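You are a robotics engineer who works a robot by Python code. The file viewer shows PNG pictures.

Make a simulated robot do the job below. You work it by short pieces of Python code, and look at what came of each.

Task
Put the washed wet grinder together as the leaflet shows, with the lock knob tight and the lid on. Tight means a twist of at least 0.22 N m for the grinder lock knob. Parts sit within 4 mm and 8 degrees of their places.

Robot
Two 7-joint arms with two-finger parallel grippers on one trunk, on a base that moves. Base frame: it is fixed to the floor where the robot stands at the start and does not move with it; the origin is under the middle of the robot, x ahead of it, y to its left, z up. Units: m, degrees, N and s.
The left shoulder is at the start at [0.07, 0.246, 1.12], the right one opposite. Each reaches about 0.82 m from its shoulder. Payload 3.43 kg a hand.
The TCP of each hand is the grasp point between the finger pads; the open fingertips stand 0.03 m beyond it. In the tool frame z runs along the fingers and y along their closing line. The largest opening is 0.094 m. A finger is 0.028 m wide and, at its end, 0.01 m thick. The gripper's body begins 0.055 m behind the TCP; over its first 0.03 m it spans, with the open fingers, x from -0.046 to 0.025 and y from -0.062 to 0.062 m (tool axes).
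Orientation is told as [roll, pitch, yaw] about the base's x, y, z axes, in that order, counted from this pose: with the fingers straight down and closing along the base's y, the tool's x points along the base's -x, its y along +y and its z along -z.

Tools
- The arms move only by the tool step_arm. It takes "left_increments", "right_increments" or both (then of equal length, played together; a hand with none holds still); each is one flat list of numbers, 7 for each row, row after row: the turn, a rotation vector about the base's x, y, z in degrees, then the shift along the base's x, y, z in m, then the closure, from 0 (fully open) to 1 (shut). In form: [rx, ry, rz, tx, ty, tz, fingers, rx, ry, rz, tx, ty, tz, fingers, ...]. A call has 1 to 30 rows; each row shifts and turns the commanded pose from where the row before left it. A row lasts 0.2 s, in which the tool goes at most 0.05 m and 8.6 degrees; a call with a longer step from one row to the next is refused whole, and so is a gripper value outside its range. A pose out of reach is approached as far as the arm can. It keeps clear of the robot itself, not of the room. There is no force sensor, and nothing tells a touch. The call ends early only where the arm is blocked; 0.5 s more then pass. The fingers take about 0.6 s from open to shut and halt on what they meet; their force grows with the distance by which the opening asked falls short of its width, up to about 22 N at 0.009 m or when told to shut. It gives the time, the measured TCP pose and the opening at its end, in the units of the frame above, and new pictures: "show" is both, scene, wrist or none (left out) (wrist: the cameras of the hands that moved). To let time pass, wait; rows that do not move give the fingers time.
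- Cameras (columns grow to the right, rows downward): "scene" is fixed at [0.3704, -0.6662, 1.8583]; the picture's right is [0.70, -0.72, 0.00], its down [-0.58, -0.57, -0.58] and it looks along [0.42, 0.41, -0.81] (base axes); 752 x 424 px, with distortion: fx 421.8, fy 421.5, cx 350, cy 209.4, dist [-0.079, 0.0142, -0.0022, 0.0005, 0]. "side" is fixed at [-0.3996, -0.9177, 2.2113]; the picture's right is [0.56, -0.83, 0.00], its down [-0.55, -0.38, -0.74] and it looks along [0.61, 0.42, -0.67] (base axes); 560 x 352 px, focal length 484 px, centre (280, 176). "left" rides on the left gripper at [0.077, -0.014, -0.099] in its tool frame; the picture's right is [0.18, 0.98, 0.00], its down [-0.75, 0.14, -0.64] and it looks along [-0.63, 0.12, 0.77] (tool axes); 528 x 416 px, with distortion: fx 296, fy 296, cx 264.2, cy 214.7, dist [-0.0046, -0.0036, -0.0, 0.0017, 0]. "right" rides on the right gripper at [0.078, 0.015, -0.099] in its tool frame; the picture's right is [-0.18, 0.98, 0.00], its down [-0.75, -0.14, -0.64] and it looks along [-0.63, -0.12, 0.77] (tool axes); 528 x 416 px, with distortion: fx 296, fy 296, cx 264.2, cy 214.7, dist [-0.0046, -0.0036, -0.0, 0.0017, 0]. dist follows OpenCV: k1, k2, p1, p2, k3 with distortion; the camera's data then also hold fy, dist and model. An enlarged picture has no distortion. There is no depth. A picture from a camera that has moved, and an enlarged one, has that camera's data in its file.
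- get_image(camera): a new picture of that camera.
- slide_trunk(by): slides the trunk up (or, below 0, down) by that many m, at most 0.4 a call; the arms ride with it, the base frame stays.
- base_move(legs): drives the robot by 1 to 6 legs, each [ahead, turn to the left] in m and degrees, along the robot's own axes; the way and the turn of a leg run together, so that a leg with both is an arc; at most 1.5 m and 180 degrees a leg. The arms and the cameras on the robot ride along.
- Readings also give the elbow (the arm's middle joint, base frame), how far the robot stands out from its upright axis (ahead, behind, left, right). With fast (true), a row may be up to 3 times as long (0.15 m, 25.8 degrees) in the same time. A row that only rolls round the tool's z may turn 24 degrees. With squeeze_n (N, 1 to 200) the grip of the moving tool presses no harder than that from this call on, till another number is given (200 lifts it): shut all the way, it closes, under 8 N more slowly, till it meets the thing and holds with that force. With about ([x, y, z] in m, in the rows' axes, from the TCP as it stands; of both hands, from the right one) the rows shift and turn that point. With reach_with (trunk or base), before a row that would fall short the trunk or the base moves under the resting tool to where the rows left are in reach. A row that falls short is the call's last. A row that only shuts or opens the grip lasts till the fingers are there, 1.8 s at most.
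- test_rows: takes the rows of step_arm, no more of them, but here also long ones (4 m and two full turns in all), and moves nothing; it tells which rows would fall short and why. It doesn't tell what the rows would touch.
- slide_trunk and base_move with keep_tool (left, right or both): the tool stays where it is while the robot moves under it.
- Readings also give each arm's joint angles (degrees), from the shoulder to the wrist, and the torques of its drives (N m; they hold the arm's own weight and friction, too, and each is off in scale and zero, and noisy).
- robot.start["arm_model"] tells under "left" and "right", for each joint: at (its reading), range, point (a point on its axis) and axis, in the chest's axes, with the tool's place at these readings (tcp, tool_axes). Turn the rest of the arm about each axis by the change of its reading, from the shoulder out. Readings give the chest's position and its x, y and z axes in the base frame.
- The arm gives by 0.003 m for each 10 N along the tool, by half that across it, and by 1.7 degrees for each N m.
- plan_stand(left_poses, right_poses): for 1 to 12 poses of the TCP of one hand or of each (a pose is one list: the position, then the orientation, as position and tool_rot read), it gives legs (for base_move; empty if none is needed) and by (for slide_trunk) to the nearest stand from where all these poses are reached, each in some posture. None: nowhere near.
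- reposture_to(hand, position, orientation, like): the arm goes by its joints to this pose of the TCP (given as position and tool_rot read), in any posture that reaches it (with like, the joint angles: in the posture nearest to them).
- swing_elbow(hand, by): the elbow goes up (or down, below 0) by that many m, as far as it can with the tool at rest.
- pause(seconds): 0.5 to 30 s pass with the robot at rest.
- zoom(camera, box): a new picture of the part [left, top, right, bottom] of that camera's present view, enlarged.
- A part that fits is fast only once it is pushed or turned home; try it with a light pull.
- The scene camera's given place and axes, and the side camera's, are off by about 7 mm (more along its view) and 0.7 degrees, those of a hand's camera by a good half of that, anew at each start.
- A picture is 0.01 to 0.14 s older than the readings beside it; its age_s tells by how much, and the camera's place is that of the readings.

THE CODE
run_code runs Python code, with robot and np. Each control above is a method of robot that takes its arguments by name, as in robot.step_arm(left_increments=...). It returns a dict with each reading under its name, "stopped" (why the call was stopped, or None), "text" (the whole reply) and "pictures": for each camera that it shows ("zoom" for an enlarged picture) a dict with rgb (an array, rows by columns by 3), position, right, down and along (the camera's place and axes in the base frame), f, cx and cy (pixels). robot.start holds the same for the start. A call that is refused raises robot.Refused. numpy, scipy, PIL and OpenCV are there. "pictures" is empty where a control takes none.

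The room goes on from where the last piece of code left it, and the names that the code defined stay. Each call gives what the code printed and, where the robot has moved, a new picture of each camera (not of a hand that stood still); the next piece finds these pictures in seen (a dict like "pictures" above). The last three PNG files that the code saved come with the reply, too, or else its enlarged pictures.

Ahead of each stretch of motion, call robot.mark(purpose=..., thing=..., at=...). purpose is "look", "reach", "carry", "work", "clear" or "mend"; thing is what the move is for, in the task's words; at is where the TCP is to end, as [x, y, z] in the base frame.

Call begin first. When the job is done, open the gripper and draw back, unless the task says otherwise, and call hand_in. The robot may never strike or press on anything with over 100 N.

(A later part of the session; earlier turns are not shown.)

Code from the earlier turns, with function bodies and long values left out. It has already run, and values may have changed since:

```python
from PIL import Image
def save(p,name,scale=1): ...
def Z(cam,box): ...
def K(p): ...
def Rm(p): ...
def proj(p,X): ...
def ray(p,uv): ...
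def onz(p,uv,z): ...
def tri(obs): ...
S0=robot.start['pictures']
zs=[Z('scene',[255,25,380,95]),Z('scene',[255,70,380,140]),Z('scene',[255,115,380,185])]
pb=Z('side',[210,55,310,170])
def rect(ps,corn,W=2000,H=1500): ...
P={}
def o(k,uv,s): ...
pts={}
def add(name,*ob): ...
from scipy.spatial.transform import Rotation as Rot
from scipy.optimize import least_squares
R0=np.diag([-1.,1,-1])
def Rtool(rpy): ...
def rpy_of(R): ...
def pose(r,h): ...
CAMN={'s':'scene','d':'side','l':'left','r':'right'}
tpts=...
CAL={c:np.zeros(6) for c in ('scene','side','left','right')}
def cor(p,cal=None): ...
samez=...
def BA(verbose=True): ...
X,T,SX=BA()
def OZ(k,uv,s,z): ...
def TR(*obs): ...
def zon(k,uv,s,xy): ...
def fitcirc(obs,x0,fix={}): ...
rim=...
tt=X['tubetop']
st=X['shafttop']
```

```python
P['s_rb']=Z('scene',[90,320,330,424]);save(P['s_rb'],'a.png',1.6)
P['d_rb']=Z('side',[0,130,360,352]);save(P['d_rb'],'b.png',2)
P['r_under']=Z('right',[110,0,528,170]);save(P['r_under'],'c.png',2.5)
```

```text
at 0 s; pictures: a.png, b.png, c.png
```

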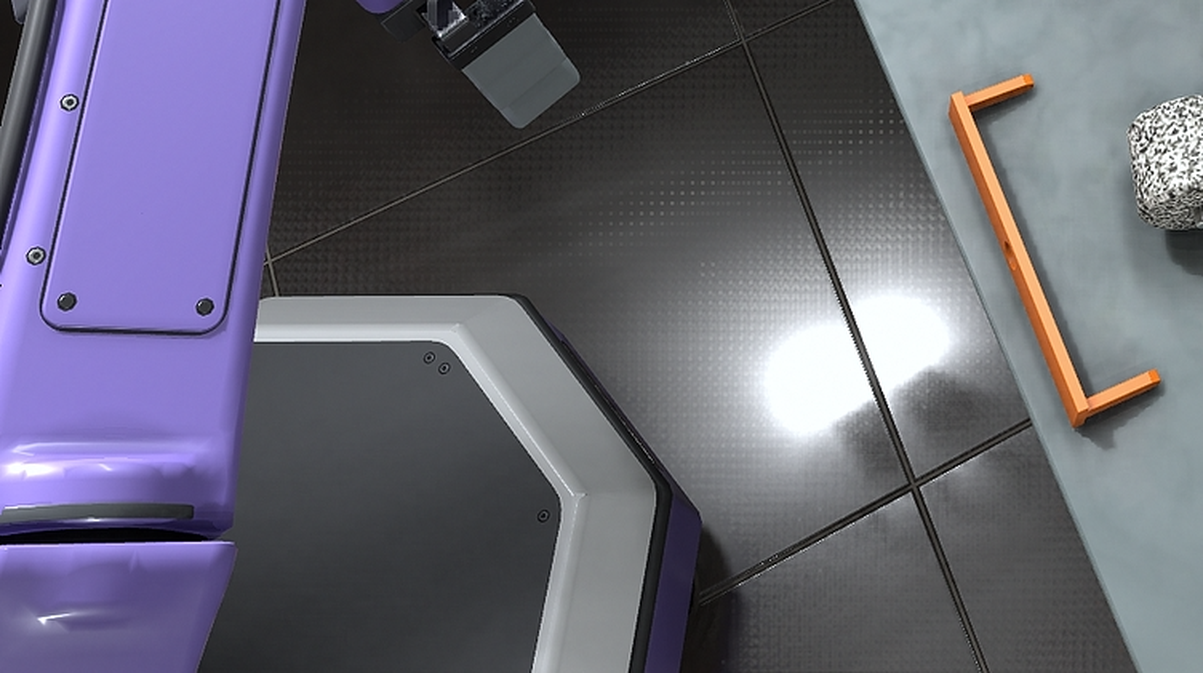

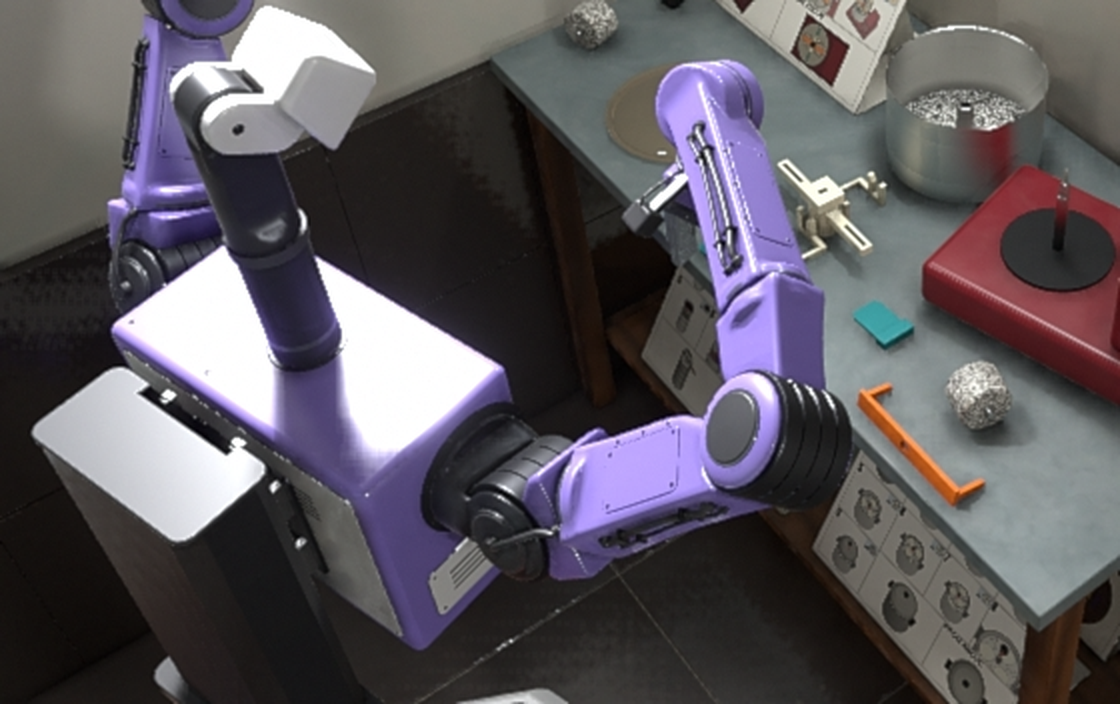

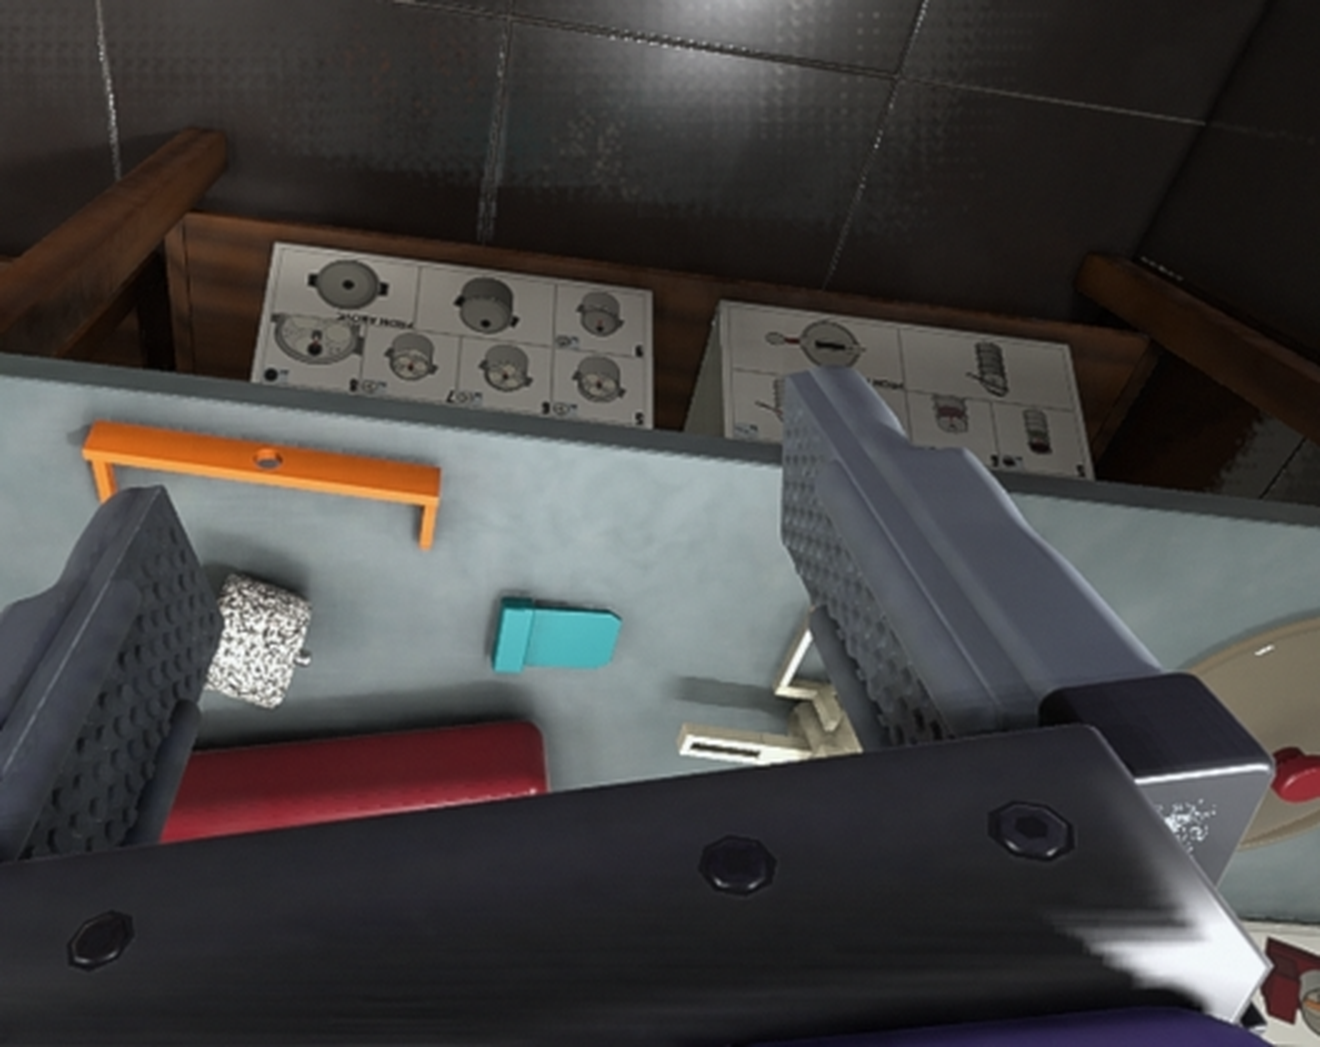

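```python
for z in [0.1,0.15,0.2,0.25,0.3,0.35,0.4]:
    print(z,[OZ('s_rb',uv,1.6,z)[:2] for uv in [(265,297),(522,296),(662,480),(701,515),(632,670)]])
nh=np.array([X['tabL'][1]-X['tabR'][1],-(X['tabL'][0]-X['tabR'][0]),0]);nh/=np.linalg.norm(nh);th=np.array([-nh[1],nh[0],0])
def nt(W): return np.array([W@nh,W@th,W[2]])
print(nh,nt(X['tabL']),nt(X['tabR']))
print('leg foot',nt(OZ('r_under',(222,132),2.5,0)),nt(OZ('r_under',(1086,255),2.5,0)),nt(OZ('d_rb',(598,406),2,0)))
print('leaflet corner under',TR(o('r_under',(652,291),2.5),o('d_bar',(238,515),2)))
print('under',nt(TR(o('r_under',(652,291),2.5),o('d_bar',(238,515),2))[0]))
print('under2',nt(TR(o('r_under',(1069,345),2.5),o('d_rb',(641,358),2))[0]))
print('shelf corner',TR(o('r_under',(1150,337),2.5),o('d_rb',(606,326),2)), nt(TR(o('r_under',(1150,337),2.5),o('d_rb',(606,326),2))[0]))
print('wall foot',nt(OZ('r_under',(1135,255),2.5,0)),nt(OZ('d_rb',(100,255),2,0)))
print('shelf post',TR(o('scene0',(580,268),1),o('side0',(441,96),1)))
for nm,poses in [('drum',[[.96,-.14,.9,0,0,0],[.96,-.14,1.12,0,0,0],[.797,-.372,1.12,0,0,0],[.797,-.372,.98,0,0,0]])]:
    print(robot.plan_stand(right_poses=poses)['text']);print(robot.plan_stand(left_poses=poses)['text'])
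```

```text
Traceback (most recent call last):
  File "code15", line 2, in <module>
    print(z,[OZ('s_rb',uv,1.6,z)[:2] for uv in [(265,297),(522,296),(662,480),(701,515),(632,670)]])
             ~~^^^^^^^^^^^^^^^^^
  File "code13", line 5, in OZ
    def OZ(k,uv,s,z): p,u=o(k,uv,s);return onz(cor(p),u,z)[0]
                                               ~~~^^^
  File "code12", line 43, in cor
    c=(cal or CAL)[p['cam']];R=Rm(p)
                   ~^^^^^^^
KeyError: 'cam'
at 0 s; pictures: none, as the robot has not moved
```

```python
LAST=robot.start
def tag(p,cam,r):
    p['cam']=cam;p['poses']={h:pose(r if h+'_position' in r else LAST,h) for h in('left','right')};return p
def Z(cam,box):
    r=robot.zoom(camera=cam,box=box); return tag(r['pictures']['zoom'],cam,r)
for k in ['s_rb','d_rb','r_under']: tag(P[k],CAMN[k[0]],LAST)
for z in [0.1,0.15,0.2,0.25,0.3,0.35,0.4]:
    print(z,[OZ('s_rb',uv,1.6,z)[:2] for uv in [(265,297),(522,296),(662,480),(701,515),(632,670)]])
nh=np.array([X['tabL'][1]-X['tabR'][1],-(X['tabL'][0]-X['tabR'][0]),0]);nh/=np.linalg.norm(nh);th=np.array([-nh[1],nh[0],0])
def nt(W): return np.array([W@nh,W@th,W[2]])
print(nh,nt(X['tabL']),nt(X['tabR']))
print('leg foot',nt(OZ('r_under',(222,132),2.5,0)),nt(OZ('r_under',(1086,255),2.5,0)),nt(OZ('d_rb',(598,406),2,0)))
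print('leaflet corner under',TR(o('r_under',(652,291),2.5),o('d_bar',(238,515),2)))
print('under',nt(TR(o('r_under',(652,291),2.5),o('d_bar',(238,515),2))[0]))
print('under2',nt(TR(o('r_under',(1069,345),2.5),o('d_rb',(641,358),2))[0]))
print('shelf corner',TR(o('r_under',(1150,337),2.5),o('d_rb',(606,326),2)), nt(TR(o('r_under',(1150,337),2.5),o('d_rb',(606,326),2))[0]))
print('wall foot',nt(OZ('r_under',(1135,255),2.5,0)),nt(OZ('d_rb',(100,255),2,0)))
print('shelf post',TR(o('scene0',(580,268),1),o('side0',(441,96),1)))
for nm,poses in [('drum',[[.96,-.14,.9,0,0,0],[.96,-.14,1.12,0,0,0],[.797,-.372,1.12,0,0,0],[.797,-.372,.98,0,0,0]])]:
    print(robot.plan_stand(right_poses=poses)['text']);print(robot.plan_stand(left_poses=poses)['text'])
```

```text
0.1 [array([0.0938, 0.2918]), array([0.2493, 0.1364]), array([ 0.2497, -0.0706]), array([ 0.2568, -0.1148]), array([ 0.1546, -0.1677])]
0.15 [array([0.1014, 0.2649]), array([0.2526, 0.1138]), array([ 0.253 , -0.0874]), array([ 0.2599, -0.1303]), array([ 0.1606, -0.1818])]
0.2 [array([0.1091, 0.2379]), array([0.2559, 0.0912]), array([ 0.2562, -0.1042]), array([ 0.263 , -0.1458]), array([ 0.1666, -0.1958])]
0.25 [array([0.1168, 0.2109]), array([0.2592, 0.0686]), array([ 0.2595, -0.1209]), array([ 0.266 , -0.1614]), array([ 0.1725, -0.2099])]
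0.3 [array([0.1245, 0.1839]), array([0.2625, 0.046 ]), array([ 0.2628, -0.1377]), array([ 0.2691, -0.1769]), array([ 0.1785, -0.2239])]
0.35 [array([0.1321, 0.1569]), array([0.2658, 0.0234]), array([ 0.2661, -0.1545]), array([ 0.2722, -0.1925]), array([ 0.1844, -0.238 ])]
0.4 [array([0.1398, 0.1299]), array([0.2691, 0.0008]), array([ 0.2694, -0.1713]), array([ 0.2753, -0.208 ]), array([ 0.1904, -0.252 ])]
[ 0.9543 -0.2988  0.    ] [0.5474 0.756  0.8186] [ 0.5474 -0.4372  0.8186]
leg foot [ 0.588  -0.3924  0.    ] [0.5913 0.7042 0.    ] [0.5901 0.7173 0.    ]
leaflet corner under (array([ 0.6555, -0.0799,  0.1833]), [0.0013281091101203489, 0.0013281091101205083])
under [0.6494 0.1197 0.1833]
under2 [0.6537 0.6319 0.1674]
shelf corner (array([0.7628, 0.4251, 0.2865]), [0.0027734706861798856, 0.0027734706861800057]) [0.6009 0.6336 0.2865]
wall foot [0.5835 0.7672 0.    ] [-0.0059  1.6973  0.    ]
shelf post (array([ 0.5898, -0.6868,  1.6052]), [0.0019549280650198522, 0.0019549280650196367])
legs: [[0.0, 11.3], [0.3824, 0.0], [0.0, 3.7]]
by: 0.0
legs: [[0.0, -14.0], [0.3092, 0.0], [0.0, -46.0]]
by: 0.0
at 0 s; pictures: scene, side
```

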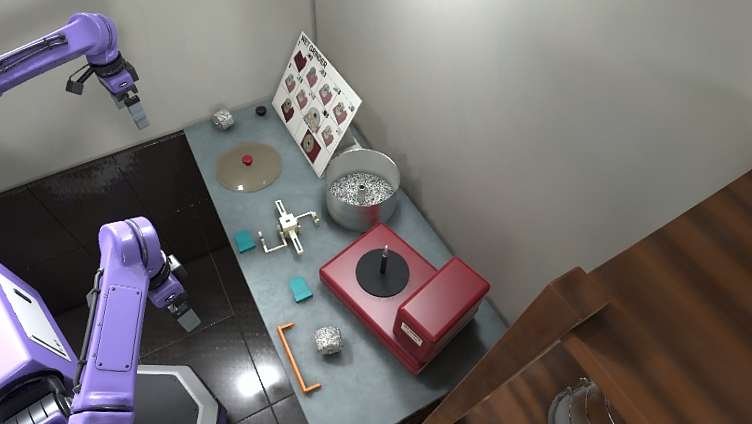

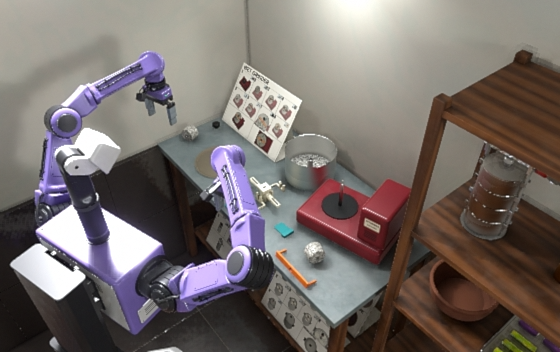

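```python
AM=robot.start['arm_model']
def fk(h,q,full=False):
    m=AM[h];R=np.eye(3);t=np.zeros(3);J=[]
    for i in range(7):
        a=np.array(m['axis'][i]);a=a/np.linalg.norm(a);p=np.array(m['point'][i])
        J.append((R@p+t,R@a))
        Ri=Rot.from_rotvec(a*np.radians(q[i]-m['at'][i])).as_matrix()
        t=R@(p-Ri@p)+t;R=R@Ri
    P_=R@np.array(m['tcp'])+t;Rt=R@np.array(m['tool_axes']).T
    return (P_,Rt,J) if full else (P_,Rt)
def Rz(a): return Rot.from_euler('z',a,degrees=True).as_matrix()
def Rx(a): return Rot.from_euler('x',a,degrees=True).as_matrix()
def Ry(a): return Rot.from_euler('y',a,degrees=True).as_matrix()
def ik(h,stand,pos,R,q0,it=80):
    c,hd=stand;Rb=Rz(hd);p=Rb.T@(np.array(pos)-c);Rd=Rb.T@R
    rg=np.array(AM[h]['range']);q=np.array(q0,float);mid=rg.mean(1);half=(rg[:,1]-rg[:,0])/2
    for k in range(it):
        Pp,Rt,J=fk(h,q,True)
        e=np.r_[p-Pp,0.2*Rot.from_matrix(Rd@Rt.T).as_rotvec()]
        Jm=np.array([np.r_[np.cross(a,Pp-pt),0.2*a] for pt,a in J]).T
        Ji=Jm.T@np.linalg.inv(Jm@Jm.T+1e-4*np.eye(6))
        g=-((q-mid)/half)**5*0.15*(k<it-15)
        dq=np.degrees(Ji@e+(np.eye(7)-Ji@Jm)@g);dq*=min(1,15/np.abs(dq).max())
        q=np.clip(q+dq,rg[:,0]+2,rg[:,1]-2)
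    Pp,Rt,J=fk(h,q,True)
    return q,np.linalg.norm(e),Rb@J[3][0]+c
def mkstand(n0,t0,thd,z=1.12):
    c=n0*nh+t0*th;c[2]=z;return c,np.degrees(np.arctan2(nh[1],nh[0]))+thd
# stones' axes
print('stone2 other pin',OZ('r_stone',(668,503),2,.8536),X['st2pin'])
print('stone1 silhouette',[OZ('l_stone',u,2,.8536) for u in [(510,225),(473,385),(795,400)]],X['st1pin'])
print([OZ('s_knob',u,1.6,.8536) for u in [(322,250),(412,186),(430,392),(522,328)]])
print([OZ('s_bar',u,1.6,.8536) for u in [(562,150),(578,272),(760,112),(782,238)]])
q0L=robot.start['left_joint angles'];q0R=robot.start['right_joint angles']
for st in [(0.27,0.10,-30),(0.27,0.13,-38)]:
    S=mkstand(*st);print(st,S)
    for nm,p,yw in [('drum',[.96,-.14,.9],-30),('drumup',[.96,-.14,1.12],-30),('shaftup',[.797,-.372,1.13],-45),('shaft',[.797,-.372,.98],-45),('holder',[.7325,-.066,.895],-20),('holderpl',[.797,-.372,1.014],-93),('st1',[.86,.45,.88],10),('st2',[.57,-.39,.88],-107),('st2pl',[.794,-.428,.98],-93),('st1pl',[.8,-.316,.98],-93),('w far',[.869,-.376,1.02],-3),('w far up',[.869,-.376,1.1],-3),('knob',[1.0,.41,.86],0),('knobup',[1.0,.41,1.0],0),('lid',[.806,.231,.87],0)]:
        q,e,el=ik('left',S,p,Rtool([0,0,yw]),q0L);print(' L',nm,q.round(),round(e,4),el)
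    for nm,p,yw in [('w1',[.615,-.015,.85],70),('w1',[.615,-.015,.85],-110),('w2',[.625,-.245,.85],70),('w2',[.625,-.245,.85],-110),('bar',[.48,-.39,.86],70),('bar',[.48,-.39,.86],-110),('st2',[.57,-.39,.88],-107)]:
        q,e,el=ik('right',S,p,Rtool([0,0,yw]),q0R);print(' R',nm,yw,q.round(),round(e,4),el)
```

```text
stone2 other pin [ 0.5979 -0.3648  0.8536] [ 0.5614 -0.4182  0.8536]
stone1 silhouette [array([0.8397, 0.4163, 0.8536]), array([0.8834, 0.4219, 0.8536]), array([0.8751, 0.4901, 0.8536])] [0.8307 0.4496 0.8537]
[array([0.8488, 0.498 , 0.8536]), array([0.8945, 0.5044, 0.8536]), array([0.8324, 0.4045, 0.8536]), array([0.8771, 0.4088, 0.8536])]
[array([ 0.566 , -0.356 ,  0.8536]), array([ 0.5429, -0.3888,  0.8536]), array([ 0.6203, -0.3927,  0.8536]), array([ 0.5963, -0.4272,  0.8536])]
(0.27, 0.1, -30) (array([0.2875, 0.0147, 1.12  ]), np.float64(-47.388169784577215))
 L drum [130.  32.  12.  79. -19. -66.  40.] 0.0 [0.7671 0.0777 1.2577]
 L drumup [ 147.   30.   16.   67.   -2. -102.   51.] 0.0 [0.7277 0.1023 1.318 ]
 L shaftup [ 126.    0.   40.   38.    6. -116.   64.] 0.0 [ 0.6723 -0.0643  1.2702]
 L shaft [119.   6.  40.  57. -13. -88.  58.] 0.0 [ 0.7052 -0.0565  1.239 ]
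 L holder [160.  19.  -1. 136. -31. -34.  64.] 0.0 [0.6691 0.1059 1.3664]
 L holderpl [119.   8.  46.  55. -15. -95.  14.] 0.0 [ 0.7086 -0.0504  1.2428]
 L st1 [128.  44. -84.  93.  79. -68. -51.] 0.0 [0.7803 0.169  1.2357]
 L st2 [106.  -1.  62.  77. -43. -80.  32.] 0.0 [ 0.6849 -0.0972  1.1875]
 L st2pl [ 102.   -9.   48.   18.  -10. -107.   11.] 0.0 [ 0.6575 -0.1215  1.1577]
 L st1pl [124.  19.  43.  75. -23. -84.  14.] 0.0 [0.7357 0.0008 1.2607]
 L w far [ 109.   -3.   25.   23.   11. -107.   91.] 0.0 [ 0.6877 -0.094   1.1909]
 L w far up [ 109.   -7.    6.    6.   40. -126.   97.] 0.0137 [ 0.6797 -0.1015  1.1857]
 L knob [128.  53. -66.  63.  56. -69. -28.] 0.0 [0.7847 0.2036 1.2044]
 L knobup [133.  42. -84.  63.  71. -90. -23.] 0.0 [0.7724 0.171  1.2517]
 L lid [150.  17. -63. 132.  53. -32. -49.] 0.0 [0.695  0.0972 1.3473]
 R w1 70 [  79.  -21.   83.   84.  -67. -104.   23.] 0.021 [ 0.4225 -0.3019  1.0678]
 R w1 -110 [127. -21.  63.  88. -32. -58. 170.] 0.1152 [ 0.395  -0.2763  1.2655]
 R w2 70 [ 97.   4.  70.  91. -58. -84.  -9.] 0.0 [ 0.3545 -0.4122  1.1477]
 R w2 -110 [125. -14.  43.  91. -27. -53. 145.] 0.0 [ 0.3819 -0.3174  1.2601]
 R bar 70 [106.  41.  61. 116. -64. -81. -23.] 0.0 [ 0.1827 -0.4884  1.1712]
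 R bar -110 [138.   8.  24. 116. -32. -39. 123.] 0.0 [ 0.2753 -0.3809  1.316 ]
 R st2 -107 [130.   4.  33.  97. -26. -54. 124.] 0.0 [ 0.3126 -0.3825  1.2855]
(0.27, 0.13, -38) (array([0.2965, 0.0434, 1.12  ]), np.float64(-55.388169784577215))
 L drum [138.  37.   2.  86. -20. -62.  41.] 0.0 [0.7825 0.0791 1.2723]
 L drumup [156.  31.   3.  75.  -1. -98.  50.] 0.0 [0.7338 0.1069 1.3353]
 L shaftup [ 131.    8.   34.   47.    6. -110.   65.] 0.0 [ 0.6908 -0.0549  1.2904]
 L shaft [123.  12.  33.  63. -11. -84.  58.] 0.0 [ 0.7185 -0.0574  1.2574]
 L holder [163.  15.  -8. 140. -22. -28.  57.] 0.0 [0.6638 0.0809 1.3791]
 L holderpl [123.  15.  40.  62. -14. -92.  16.] 0.0 [ 0.7274 -0.0479  1.2578]
 L st1 [127.  50. -92.  97.  88. -73. -56.] 0.0 [0.8112 0.153  1.219 ]
 L st2 [110.   4.  56.  79. -40. -75.  32.] 0.0 [ 0.692  -0.1072  1.2037]
 L st2pl [109.   3.  42.  36. -11. -98.  13.] 0.0 [ 0.6952 -0.108   1.1948]
 L st1pl [128.  26.  38.  80. -25. -82.  17.] 0.0 [0.7566 0.0021 1.2684]
 L w far [119.   6.  19.  40.  10. -97.  89.] 0.0 [ 0.7072 -0.0827  1.2336]
 L w far up [ 117.    2.   16.   21.   25. -119.   97.] 0.0 [ 0.6945 -0.0965  1.2252]
 L knob [126.  55. -77.  70.  72. -71. -37.] 0.0 [0.8155 0.1716 1.198 ]
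 L knobup [133.  45. -95.  70.  80. -92. -29.] 0.0 [0.8    0.1464 1.247 ]
 L lid [147.  18. -72. 136.  69. -36. -62.] 0.0 [0.7209 0.0639 1.3386]
 R w1 70 [  76.  -21.   84.   83.  -68. -107.   18.] 0.0392 [ 0.3843 -0.2863  1.0541]
 R w1 -110 [120. -21.  66.  87. -40. -63. 170.] 0.1106 [ 0.3713 -0.2714  1.24  ]
 R w2 70 [ 94.  -2.  73.  83. -58. -87. -16.] 0.0 [ 0.3278 -0.3704  1.1332]
 R w2 -110 [117. -14.  49.  83. -33. -61. 145.] 0.0 [ 0.3546 -0.3091  1.2285]
 R bar 70 [104.  32.  64. 106. -60. -81. -32.] 0.0 [ 0.1695 -0.4388  1.1681]
 R bar -110 [131.   8.  31. 106. -34. -48. 121.] 0.0 [ 0.2452 -0.3634  1.2886]
 R st2 -107 [121.   2.  41.  86. -28. -63. 122.] 0.0 [ 0.2893 -0.3615  1.2521]
at 0 s; pictures: none, as the robot has not moved
```

```python
def frame(z,x):
    z=np.array(z,float);z/=np.linalg.norm(z);x=np.array(x,float);x=x-z*(x@z);x/=np.linalg.norm(x);return np.c_[x,np.cross(z,x),z]
def dirv(a): return np.array([np.cos(np.radians(a)),np.sin(np.radians(a)),0])
UP=np.array([0,0,1.])
S1=(np.array([0.288,0,1.12]),0.)
S2=(np.array([0.288,0,1.12]),-53.)
for yw in (72,-108):
    for q7 in (-120,0,120):
        q,e,el=ik('right',S1,[.612,-.018,.852],Rtool([0,0,yw]),q0R[:6]+[q7]);print('w1',yw,q.round(),round(e,4),el)
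for yw in (70,-110):
    for q7 in (-120,0,120):
        q,e,el=ik('right',S2,[.622,-.245,.852],Rtool([0,0,yw]),q0R[:6]+[q7]);print('w2',yw,q.round(),round(e,4),el)
H=S2[0]+Rz(S2[1])@np.array([0.45,0.02,-0.03]);print(H)
for be,al in [(-90,45),(-70,60),(-45,75),(-45,90)]:
    d=dirv(be+S2[1]);zB=np.sin(np.radians(al))*d-np.cos(np.radians(al))*UP;zA=-np.cos(np.radians(al))*d-np.sin(np.radians(al))*UP;w=np.cross(zA,zB)
    print(be,al)
    for s in(1,-1):
        q,e,el=ik('right',S2,H,frame(zA,s*zB),q0R[:6]+[0 if s>0 else 150]);print('  A cam',('blade','head')[s<0],q.round(),round(e,4),el)
    for s in(1,-1):
        q,e,el=ik('left',S2,H,frame(zB,s*w),q0L[:6]+[0]);print('  B x=',(Rz(53)@(s*w)).round(2),q.round(),round(e,4),el)
S=S2
for nm,p,yw in [('drum',[.96,-.14,.9],-30),('shaftup',[.797,-.372,1.13],-45),('holder',[.7325,-.066,.895],-20),('holderpl',[.797,-.372,1.014],-93),('st1',[.86,.45,.88],10),('st2',[.58,-.39,.88],-124),('st2',[.58,-.39,.88],56),('st2pl',[.794,-.428,.98],-93),('st2pl',[.794,-.428,1.1],-93),('st1pl',[.8,-.316,.98],-93),('w far',[.869,-.376,1.02],-3),('w far up',[.869,-.376,1.1],-3),('knob',[1.0,.41,.86],0),('knobup',[1.0,.41,1.0],0),('lid',[.806,.231,.87],0)]:
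    q,e,el=ik('left',S,p,Rtool([0,0,yw]),q0L);print(' L',nm,q.round(),round(e,4),el)
```

```text
w1 72 [126.   7.  49. 123. -58. -52.  37.] 0.0 [ 0.6044 -0.2605  1.2741]
w1 72 [115.  15.  57. 123. -64. -65.  44.] 0.0 [ 0.6236 -0.298   1.227 ]
w1 72 [106.  20.  63. 123. -67. -76.  48.] 0.0 [ 0.6313 -0.3204  1.1868]
w1 -108 [  99.   23.   69.  123.  -68.  -84. -129.] 0.0 [ 0.6334 -0.3339  1.1536]
w1 -108 [  93.   25.   73.  123.  -69.  -90. -127.] 0.0 [ 0.6327 -0.3418  1.1284]
w1 -108 [153. -21.  36. 123.   7. -25. 156.] 0.0083 [ 0.4999 -0.1261  1.3439]
w2 70 [101.  -6.  67.  86. -54. -80. -13.] 0.0 [ 0.3479 -0.3958  1.164 ]
w2 70 [ 97.  -4.  71.  86. -57. -84. -11.] 0.0 [ 0.3446 -0.4025  1.1469]
w2 70 [ 93.  -3.  74.  86. -59. -89.  -9.] 0.0 [ 0.3413 -0.4075  1.129 ]
w2 -110 [  56.   -4.  109.   86.  -77. -134. -170.] 0.0137 [ 0.3189 -0.3693  0.9684]
w2 -110 [121. -18.  50.  86. -31. -59. 149.] 0.0 [ 0.3656 -0.3313  1.2409]
w2 -110 [120. -17.  50.  86. -31. -59. 149.] 0.0 [ 0.3653 -0.333   1.2397]
[ 0.5748 -0.3473  1.09  ]
-90 45
  A cam blade [120.  39.  74. 108. -28. -54. -21.] 0.0 [ 0.1347 -0.4714  1.235 ]
  A cam head [145.  26.  45. 108.  10. -44. 127.] 0.0 [ 0.149  -0.4066  1.3285]
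  B x= [-1.  0. -0.] [142.  37.  48. 111.  -2. -49.  44.] 0.0 [0.751  0.053  1.3013]
  B x= [ 1. -0.  0.] [ 113.   47.   81.  111.  -32.  -62. -108.] 0.0 [0.8023 0.0463 1.2014]
-70 60
  A cam blade [121.  27.  74.  94. -16. -81. -29.] 0.0 [ 0.1886 -0.4566  1.2538]
  A cam head [141.  17.  49.  94.   8. -71. 129.] 0.0 [ 0.1971 -0.3962  1.3291]
  B x= [-0.94 -0.34  0.  ] [152.  40.  37. 126.  16. -15.  20.] 0.0 [0.7437 0.0904 1.314 ]
  B x= [0.94 0.34 0.  ] [118.  56.  72. 126. -60. -30. -89.] 0.0 [0.8065 0.0946 1.2002]
-45 75
  A cam blade [125.  17.  72.  86. -12. -99. -43.] 0.0 [ 0.2338 -0.4293  1.2746]
  A cam head [137.  11.  56.  86.   1. -90. 123.] 0.0 [ 0.2356 -0.3881  1.321 ]
  B x= [-0.71 -0.71  0.  ] [120.  55.  66. 141.  10.  40. -11.] 0.0 [0.8058 0.0924 1.2026]
  B x= [ 0.71  0.71 -0.  ] [ 159.   28.   31.  141.  -25.   38. -125.] 0.0 [0.6952 0.0722 1.3565]
-45 90
  A cam blade [ 128.   13.   73.   88.  -21. -103.  -35.] 0.0 [ 0.2454 -0.4113  1.291 ]
  A cam head [142.   6.  57.  88.  -9. -90. 130.] 0.0 [ 0.2444 -0.3613  1.3384]
  B x= [-0.71 -0.71 -0.  ] [101.  58.  73. 142. -26.  45.   3.] 0.0 [0.8167 0.0926 1.1445]
  B x= [0.71 0.71 0.  ] [ 150.   26.   29.  142.  -47.   65. -129.] 0.0 [0.7128 0.0387 1.3373]
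 L drum [140.  39.   1.  88. -22. -62.  38.] 0.0 [0.7723 0.0686 1.2744]
 L shaftup [ 136.   13.   36.   59.    1. -106.   64.] 0.0 [ 0.6957 -0.0521  1.3078]
 L holder [165.  13. -14. 142. -17. -26.  45.] 0.0014 [0.643  0.0568 1.3845]
 L holderpl [127.  20.  41.  71. -18. -89.  16.] 0.0 [ 0.7324 -0.0491  1.2696]
 L st1 [125.  54. -91.  88.  88. -76. -52.] 0.0 [0.7992 0.1487 1.2053]
 L st2 [113.   8.  55.  89. -43. -72.  16.] 0.0 [ 0.7047 -0.1158  1.2183]
 L st2 [135. -20.  24.  89.   8. -51. 157.] 0.0 [ 0.5658 -0.1388  1.2924]
 L st2pl [116.   9.  42.  52. -15. -92.  13.] 0.0 [ 0.7102 -0.1076  1.2251]
 L st2pl [ 122.    4.   41.   38.    1. -112.   17.] 0.0 [ 0.683  -0.1131  1.2543]
 L st1pl [130.  30.  39.  87. -28. -82.  17.] 0.0 [0.7586 0.0016 1.2707]
 L w far [125.   9.  20.  52.   5. -91.  87.] 0.0 [ 0.7069 -0.0866  1.2621]
 L w far up [ 127.    7.   19.   42.   15. -107.   91.] 0.0 [ 0.6942 -0.0898  1.2732]
 L knob [124.  61. -75.  58.  70. -75. -33.] 0.0 [0.7999 0.1734 1.1793]
 L knobup [134.  52. -96.  58.  81. -96. -26.] 0.0 [0.7896 0.1514 1.2301]
 L lid [142.  20. -74. 131.  72. -42. -65.] 0.0 [0.7287 0.0353 1.3217]
at 0 s; pictures: none, as the robot has not moved
```

```python
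for nm,a,b in [('h1',(226,172),(432,275)),('h2',(349,121),(385,601)),('h3',(366,158),(249,545)),('h4',(243,208),(290,208))]:
    print(nm,TR(o('s_wip',a,1.6),o('l_wip',b,2)))
for nm,a,b in [('h1',(682,571),(459,318)),('h2',(809,514),(411,548)),('h3',(828,556),(305,546)),('h4',(701,614),(345,316))]:
    print(nm,TR(o('s_wip',a,1.6),o('r_wip',b,2)))
print('blade',[OZ('l_wip',u,2,z) for u,z in [((450,288),.8285),((802,458),.8238),((407,586),.8285),((742,735),.8238)]])
hc=(X['hA']+X['hB']+X['hC']+X['hD'])/4;hy=np.degrees(np.arctan2(*((X['armP_n']+X['armP_f']-X['armM_n']-X['armM_f'])[[1,0]])))-90
print(hc,hy)
def HL(W): return Rz(-hy)@(W-hc)*1000
for nm,a,b in [('slotP in n',(552,217),(622,596)),('slotP out n',(508,115),(776,657)),('slotP out f',(526,109),(772,676)),('slotM out n',(716,585),(57,338)),('hole1',(586,294),(409,540)),('hole2',(626,280),(405,576)),('hole3',(633,295),(379,565)),('hole4',(592,310),(383,528)),('post outer N +',(324,404),(556,263)),('post outer N -',(357,487),(427,200)),('post outer F -',(884,292),(346,709)),('post inner N+',(508,339),(519,446))]:
    W,e=TR(o('s_holder',a,1.6),o('l_holder',b,2));print(nm,HL(W),e[0])
for n in ['hA','hC','armP_n','armM_f','frN','frF']:print(n,HL(X[n]))

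def upd(r):
    global LAST
    LAST=r
    if r.get('stopped'): print('STOPPED',r['stopped'])
    return r
def st(h=None,r=None):
    r=r or LAST
    for k in ([h] if h else ['left','right']):
        print(k,np.array(r[k+'_position']),r[k+'_tool_rot'],'w',r[k+'_width'],'q',r[k+'_joint angles'],'tq',r[k+'_joint torques'],'el',r[k+'_elbow'])
GR={'left':0.,'right':0.}
def cl(w): return float(np.clip(1-w/0.094,0,1))
def path(h,wps,v=0.04,w=7.5,start=None,ease=True,n=None):
    """wps: list of (pos,R,closure); rounded corners; returns rows"""
    p0,R0_=start or pose(LAST,h);P_=[np.array(p0,float)];Rs=[R0_];G=[GR[h]]
    for p,R,g in wps:
        P_.append(P_[-1] if p is None else np.array(p,float));Rs.append(Rs[-1] if R is None else R);G.append(G[-1] if g is None else g)
    L=[max(np.linalg.norm(P_[i+1]-P_[i])/v,np.degrees(Rot.from_matrix(Rs[i+1]@Rs[i].T).magnitude())/w,1e-3) for i in range(len(wps))]
    S=np.r_[0,np.cumsum(L)];tot=S[-1]
    if n is None: n=int(np.ceil(tot+(1.5 if ease and tot>1.5 else 0)-1e-6))
    n=max(n,1)
    wt=np.ones(n)
    if ease and n>=4: wt[0]=0.55;wt[-1]=0.35;wt[-2]=0.75
    s=np.r_[0,np.cumsum(wt)]/wt.sum()*tot
    def at(u):
        i=min(np.searchsorted(S,u,side='right')-1,len(L)-1);a=min((u-S[i])/L[i],1)
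        return P_[i]+a*(P_[i+1]-P_[i]),Rot.from_rotvec(a*Rot.from_matrix(Rs[i+1]@Rs[i].T).as_rotvec()).as_matrix()@Rs[i],G[i]+a*(G[i+1]-G[i])
    Q=[at(u) for u in s];rows=[]
    for a,b in zip(Q[:-1],Q[1:]):
        rows.append(list(np.degrees(Rot.from_matrix(b[1]@a[1].T).as_rotvec()))+list(b[0]-a[0])+[float(np.clip(b[2],0,1))])
    return rows
def flat(rows): return [float(x) for r in rows for x in r]
def run(L=None,R=None,test=False,**kw):
    a={}
    if L and R:
        n=max(len(L),len(R));L=L+[[0]*6+[L[-1][6]]]*(n-len(L));R=R+[[0]*6+[R[-1][6]]]*(n-len(R))
    if L:a['left_increments']=flat(L)
    if R:a['right_increments']=flat(R)
    if test: r=robot.test_rows(**a);print(len(L or R),'rows:',r['text']);return r
    r=upd(robot.step_arm(**a,**kw))
    if L:GR['left']=L[-1][6]
    if R:GR['right']=R[-1][6]
    return r
def go(h,wps,test=False,kw={},**k):
    rows=path(h,wps,**k);r=run(**{h[0].upper():rows},test=test,**kw)
    if not test: st(h)
    return r
def grip(h,c,**kw):
    r=run(**{h[0].upper():[[0]*6+[c]]},**kw);st(h);return r
def Y(yaw): return Rtool([0,0,yaw])
def zoomat(cam,W,half,name=None,key=None,scale=2):
    full=tag(robot.get_image(camera=cam)['pictures'][cam],cam,LAST)
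    u,v=proj(cor(full),W)[0];Hh,Ww=full['rgb'].shape[:2];hw=half;hh=half*Hh/Ww
    u=np.clip(u,hw,Ww-hw);v=np.clip(v,hh,Hh-hh)
    p=Z(cam,[int(round(u-hw)),int(round(v-hh)),int(round(u+hw)),int(round(v+hh))])
    if key:P[key]=p
    if name:save(p,name,scale)
    return p
```

```text
h1 (array([ 0.5891, -0.0038,  0.8321]), [0.00023719284372947033, 0.00023719284372939492])
h2 (array([ 0.6329, -0.0177,  0.8319]), [0.0004996902173964017, 0.0004996902173962612])
h3 (array([ 0.628 , -0.0347,  0.8326]), [1.3757876405514206e-05, 1.375787640567866e-05])
h4 (array([ 0.5843, -0.0206,  0.8329]), [0.00026485461511830484, 0.0002648546151183011])
h1 (array([ 0.6039, -0.2341,  0.8304]), [0.0001742066730075282, 0.00017420667300730325])
h2 (array([ 0.6473, -0.2486,  0.831 ]), [8.655612983314962e-05, 8.655612983325682e-05])
h3 (array([ 0.6411, -0.2653,  0.834 ]), [0.00037396302605997227, 0.00037396302605977077])
h4 (array([ 0.5978, -0.2511,  0.8337]), [5.321641347377857e-05, 5.321641347378791e-05])
blade [array([ 0.5909, -0.0034,  0.8285]), array([0.6049, 0.0395, 0.8238]), array([ 0.6309, -0.0158,  0.8285]), array([0.6446, 0.0269, 0.8238])]
[ 0.7325 -0.066   0.8828] -20.63897754335204
slotP in n [ -3.1474  49.9816 -20.8408] 0.0003320972688682895
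slotP out n [ -3.5257  93.6077 -22.6336] 0.0009900941280668511
slotP out f [  2.9059  93.965  -22.5682] 0.00040121838082169027
slotM out n [ -2.813  -93.7877 -21.9443] 0.0007181453723290775
hole1 [-6.1579  2.9896  0.6481] 8.638795639687367e-05
hole2 [ 6.4968  3.2567 -0.0075] 5.6099034072216554e-06
hole3 [ 6.4171 -3.1212  0.4097] 8.77388829986457e-05
hole4 [-6.4894 -3.4102  0.9189] 0.0001054040919922742
post outer N + [-88.5773  15.1902 -25.1101] 0.00031904677194437444
post outer N - [-87.9692 -16.1983 -25.9003] 0.00023421840236295945
post outer F - [ 81.3733 -16.038  -23.8331] 0.0011784176961481708
post inner N+ [-30.7148  15.1062 -26.0148] 0.0006892535988288315
hA [-19.9856  19.9268  -0.2107]
hC [ 20.0404 -20.0002   0.1292]
armP_n [ -7.991   98.3589 -22.2038]
armM_f [  7.4967 -98.6959 -22.2028]
frN [-87.7152 -40.8779 -53.9218]
frF [ 87.7028  40.9434 -53.9481]
at 0 s; pictures: none, as the robot has not moved
```

```python
robot.mark(purpose='reach',thing='wiper',at=[0.609,-0.019,0.851])
r=upd(robot.base_move(legs=[[0.278,0]]));print(r['text'])
```

```text
clock: 2.1
left_position: [0.8233, 0.24, 1.234]
left_tool_rot: [0.0, -0.1, -0.1]
left_width: 0.0937
left_joint angles: [153.3, 13.1, 21.7, 62.3, 18.8, -117.8, 52.0]
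left_joint torques: [14.02, -2.05, 2.39, -6.55, 0.09, 0.08, 0.04]
left_elbow: [0.5002, 0.2982, 1.3608]
right_position: [0.6381, -0.2227, 1.1667]
right_tool_rot: [0.0, -0.2, 0.0]
right_width: 0.0941
right_joint angles: [167.3, 52.4, 46.9, 117.6, -4.5, -117.0, 89.1]
right_joint torques: [7.87, -3.7, 5.34, -5.14, 0.02, 0.14, -0.03]
right_elbow: [0.4111, -0.4621, 1.307]
trunk travel left (down, up): [-0.7, 0.14]
robot x, y, heading: [0.2798, 0.0011, -0.1]
stands out: [0.605, 0.272, 0.369, 0.541]
chest position: [0.2746, 0.0001, 1.1197]
chest axes: [[1.0, -0.0011, 0.002], [0.0011, 1.0, 0.0], [-0.002, 0.0, 1.0]]
at 2 s; pictures: scene, right, left, side
```

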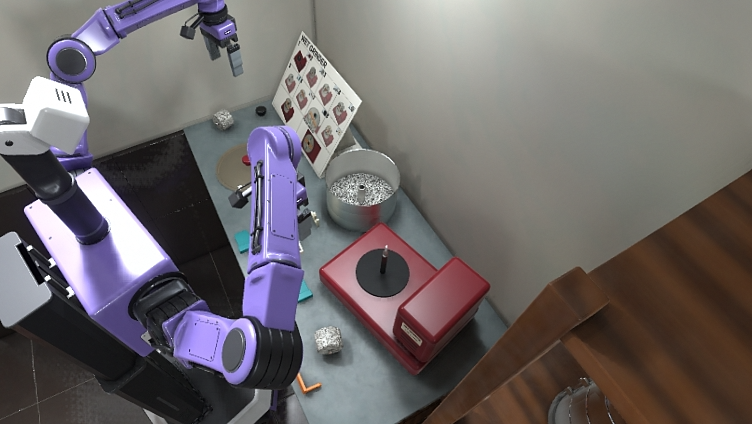

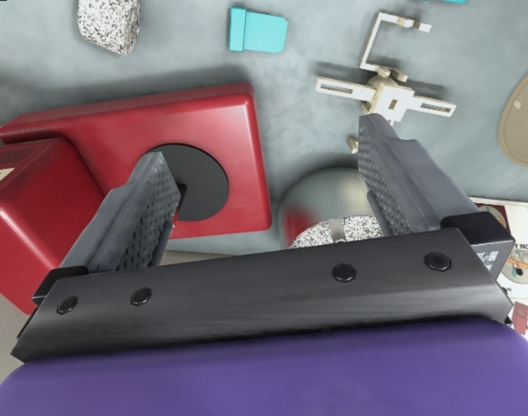

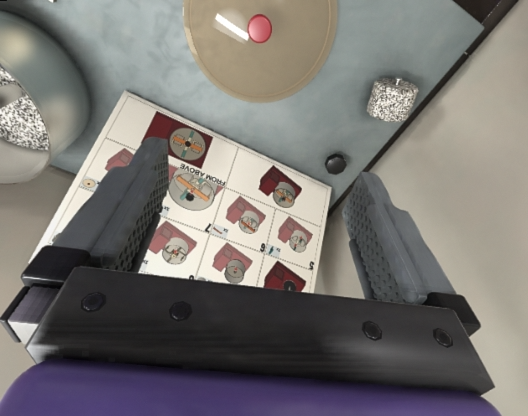

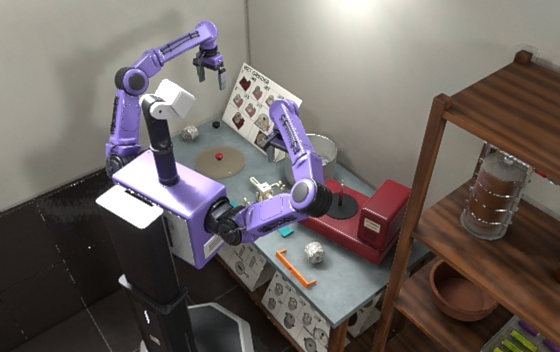

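```python
P['l1_leaf']=Z('left',[110,85,340,295]);save(P['l1_leaf'],'a.png',2)
P['l1_stone']=Z('left',[300,55,440,195]);save(P['l1_stone'],'b.png',2)
P['r1_hold']=Z('right',[305,0,470,135]);save(P['r1_hold'],'c.png',2)
P['r1_wip']=Z('right',[215,0,305,70]);P['l1_lid']=Z('left',[175,0,350,110]);P['r1_st']=Z('right',[65,0,155,70])
```

```text
at 2 s; pictures: a.png, b.png, c.png
```

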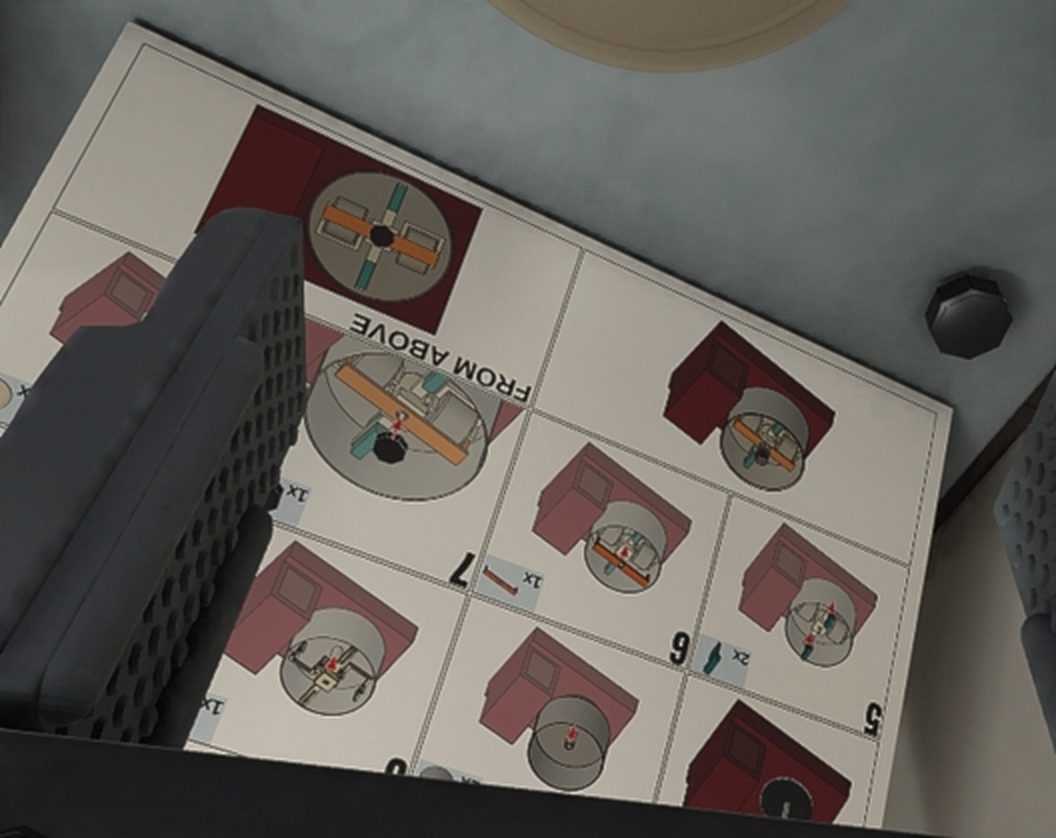

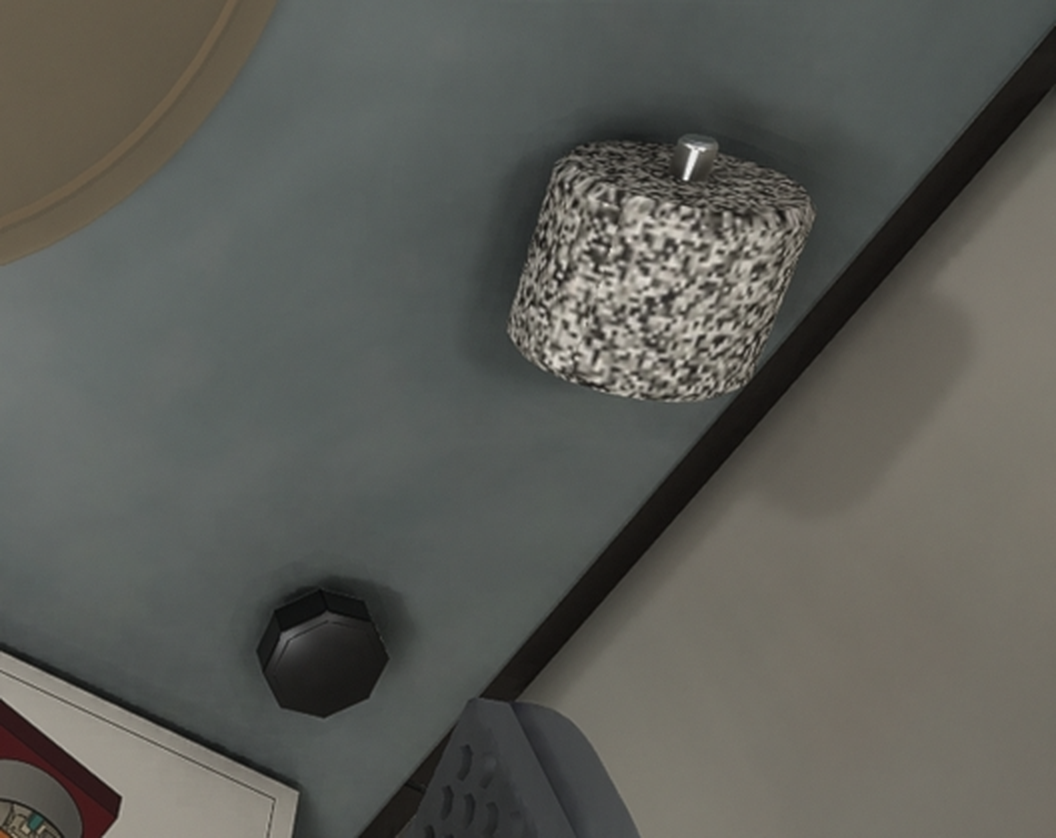

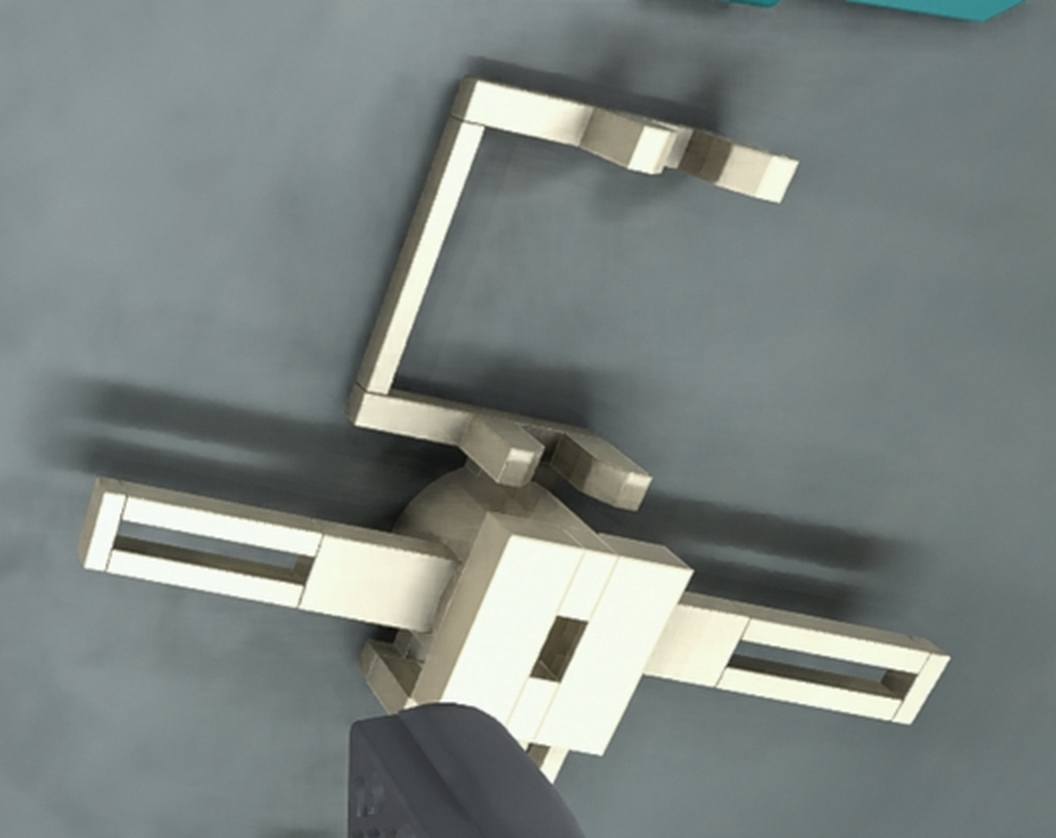

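```python
p=Z('left',[155,115,245,215]);Image.fromarray(p['rgb'][::-1,::-1]).resize((1056,832),Image.LANCZOS).save('a.png')
p=Z('left',[220,160,320,260]);Image.fromarray(p['rgb'][::-1,::-1]).resize((1056,832),Image.LANCZOS).save('b.png')
save(P['r1_wip'],'c.png',2)
```

```text
at 2 s; pictures: a.png, b.png, c.png
```

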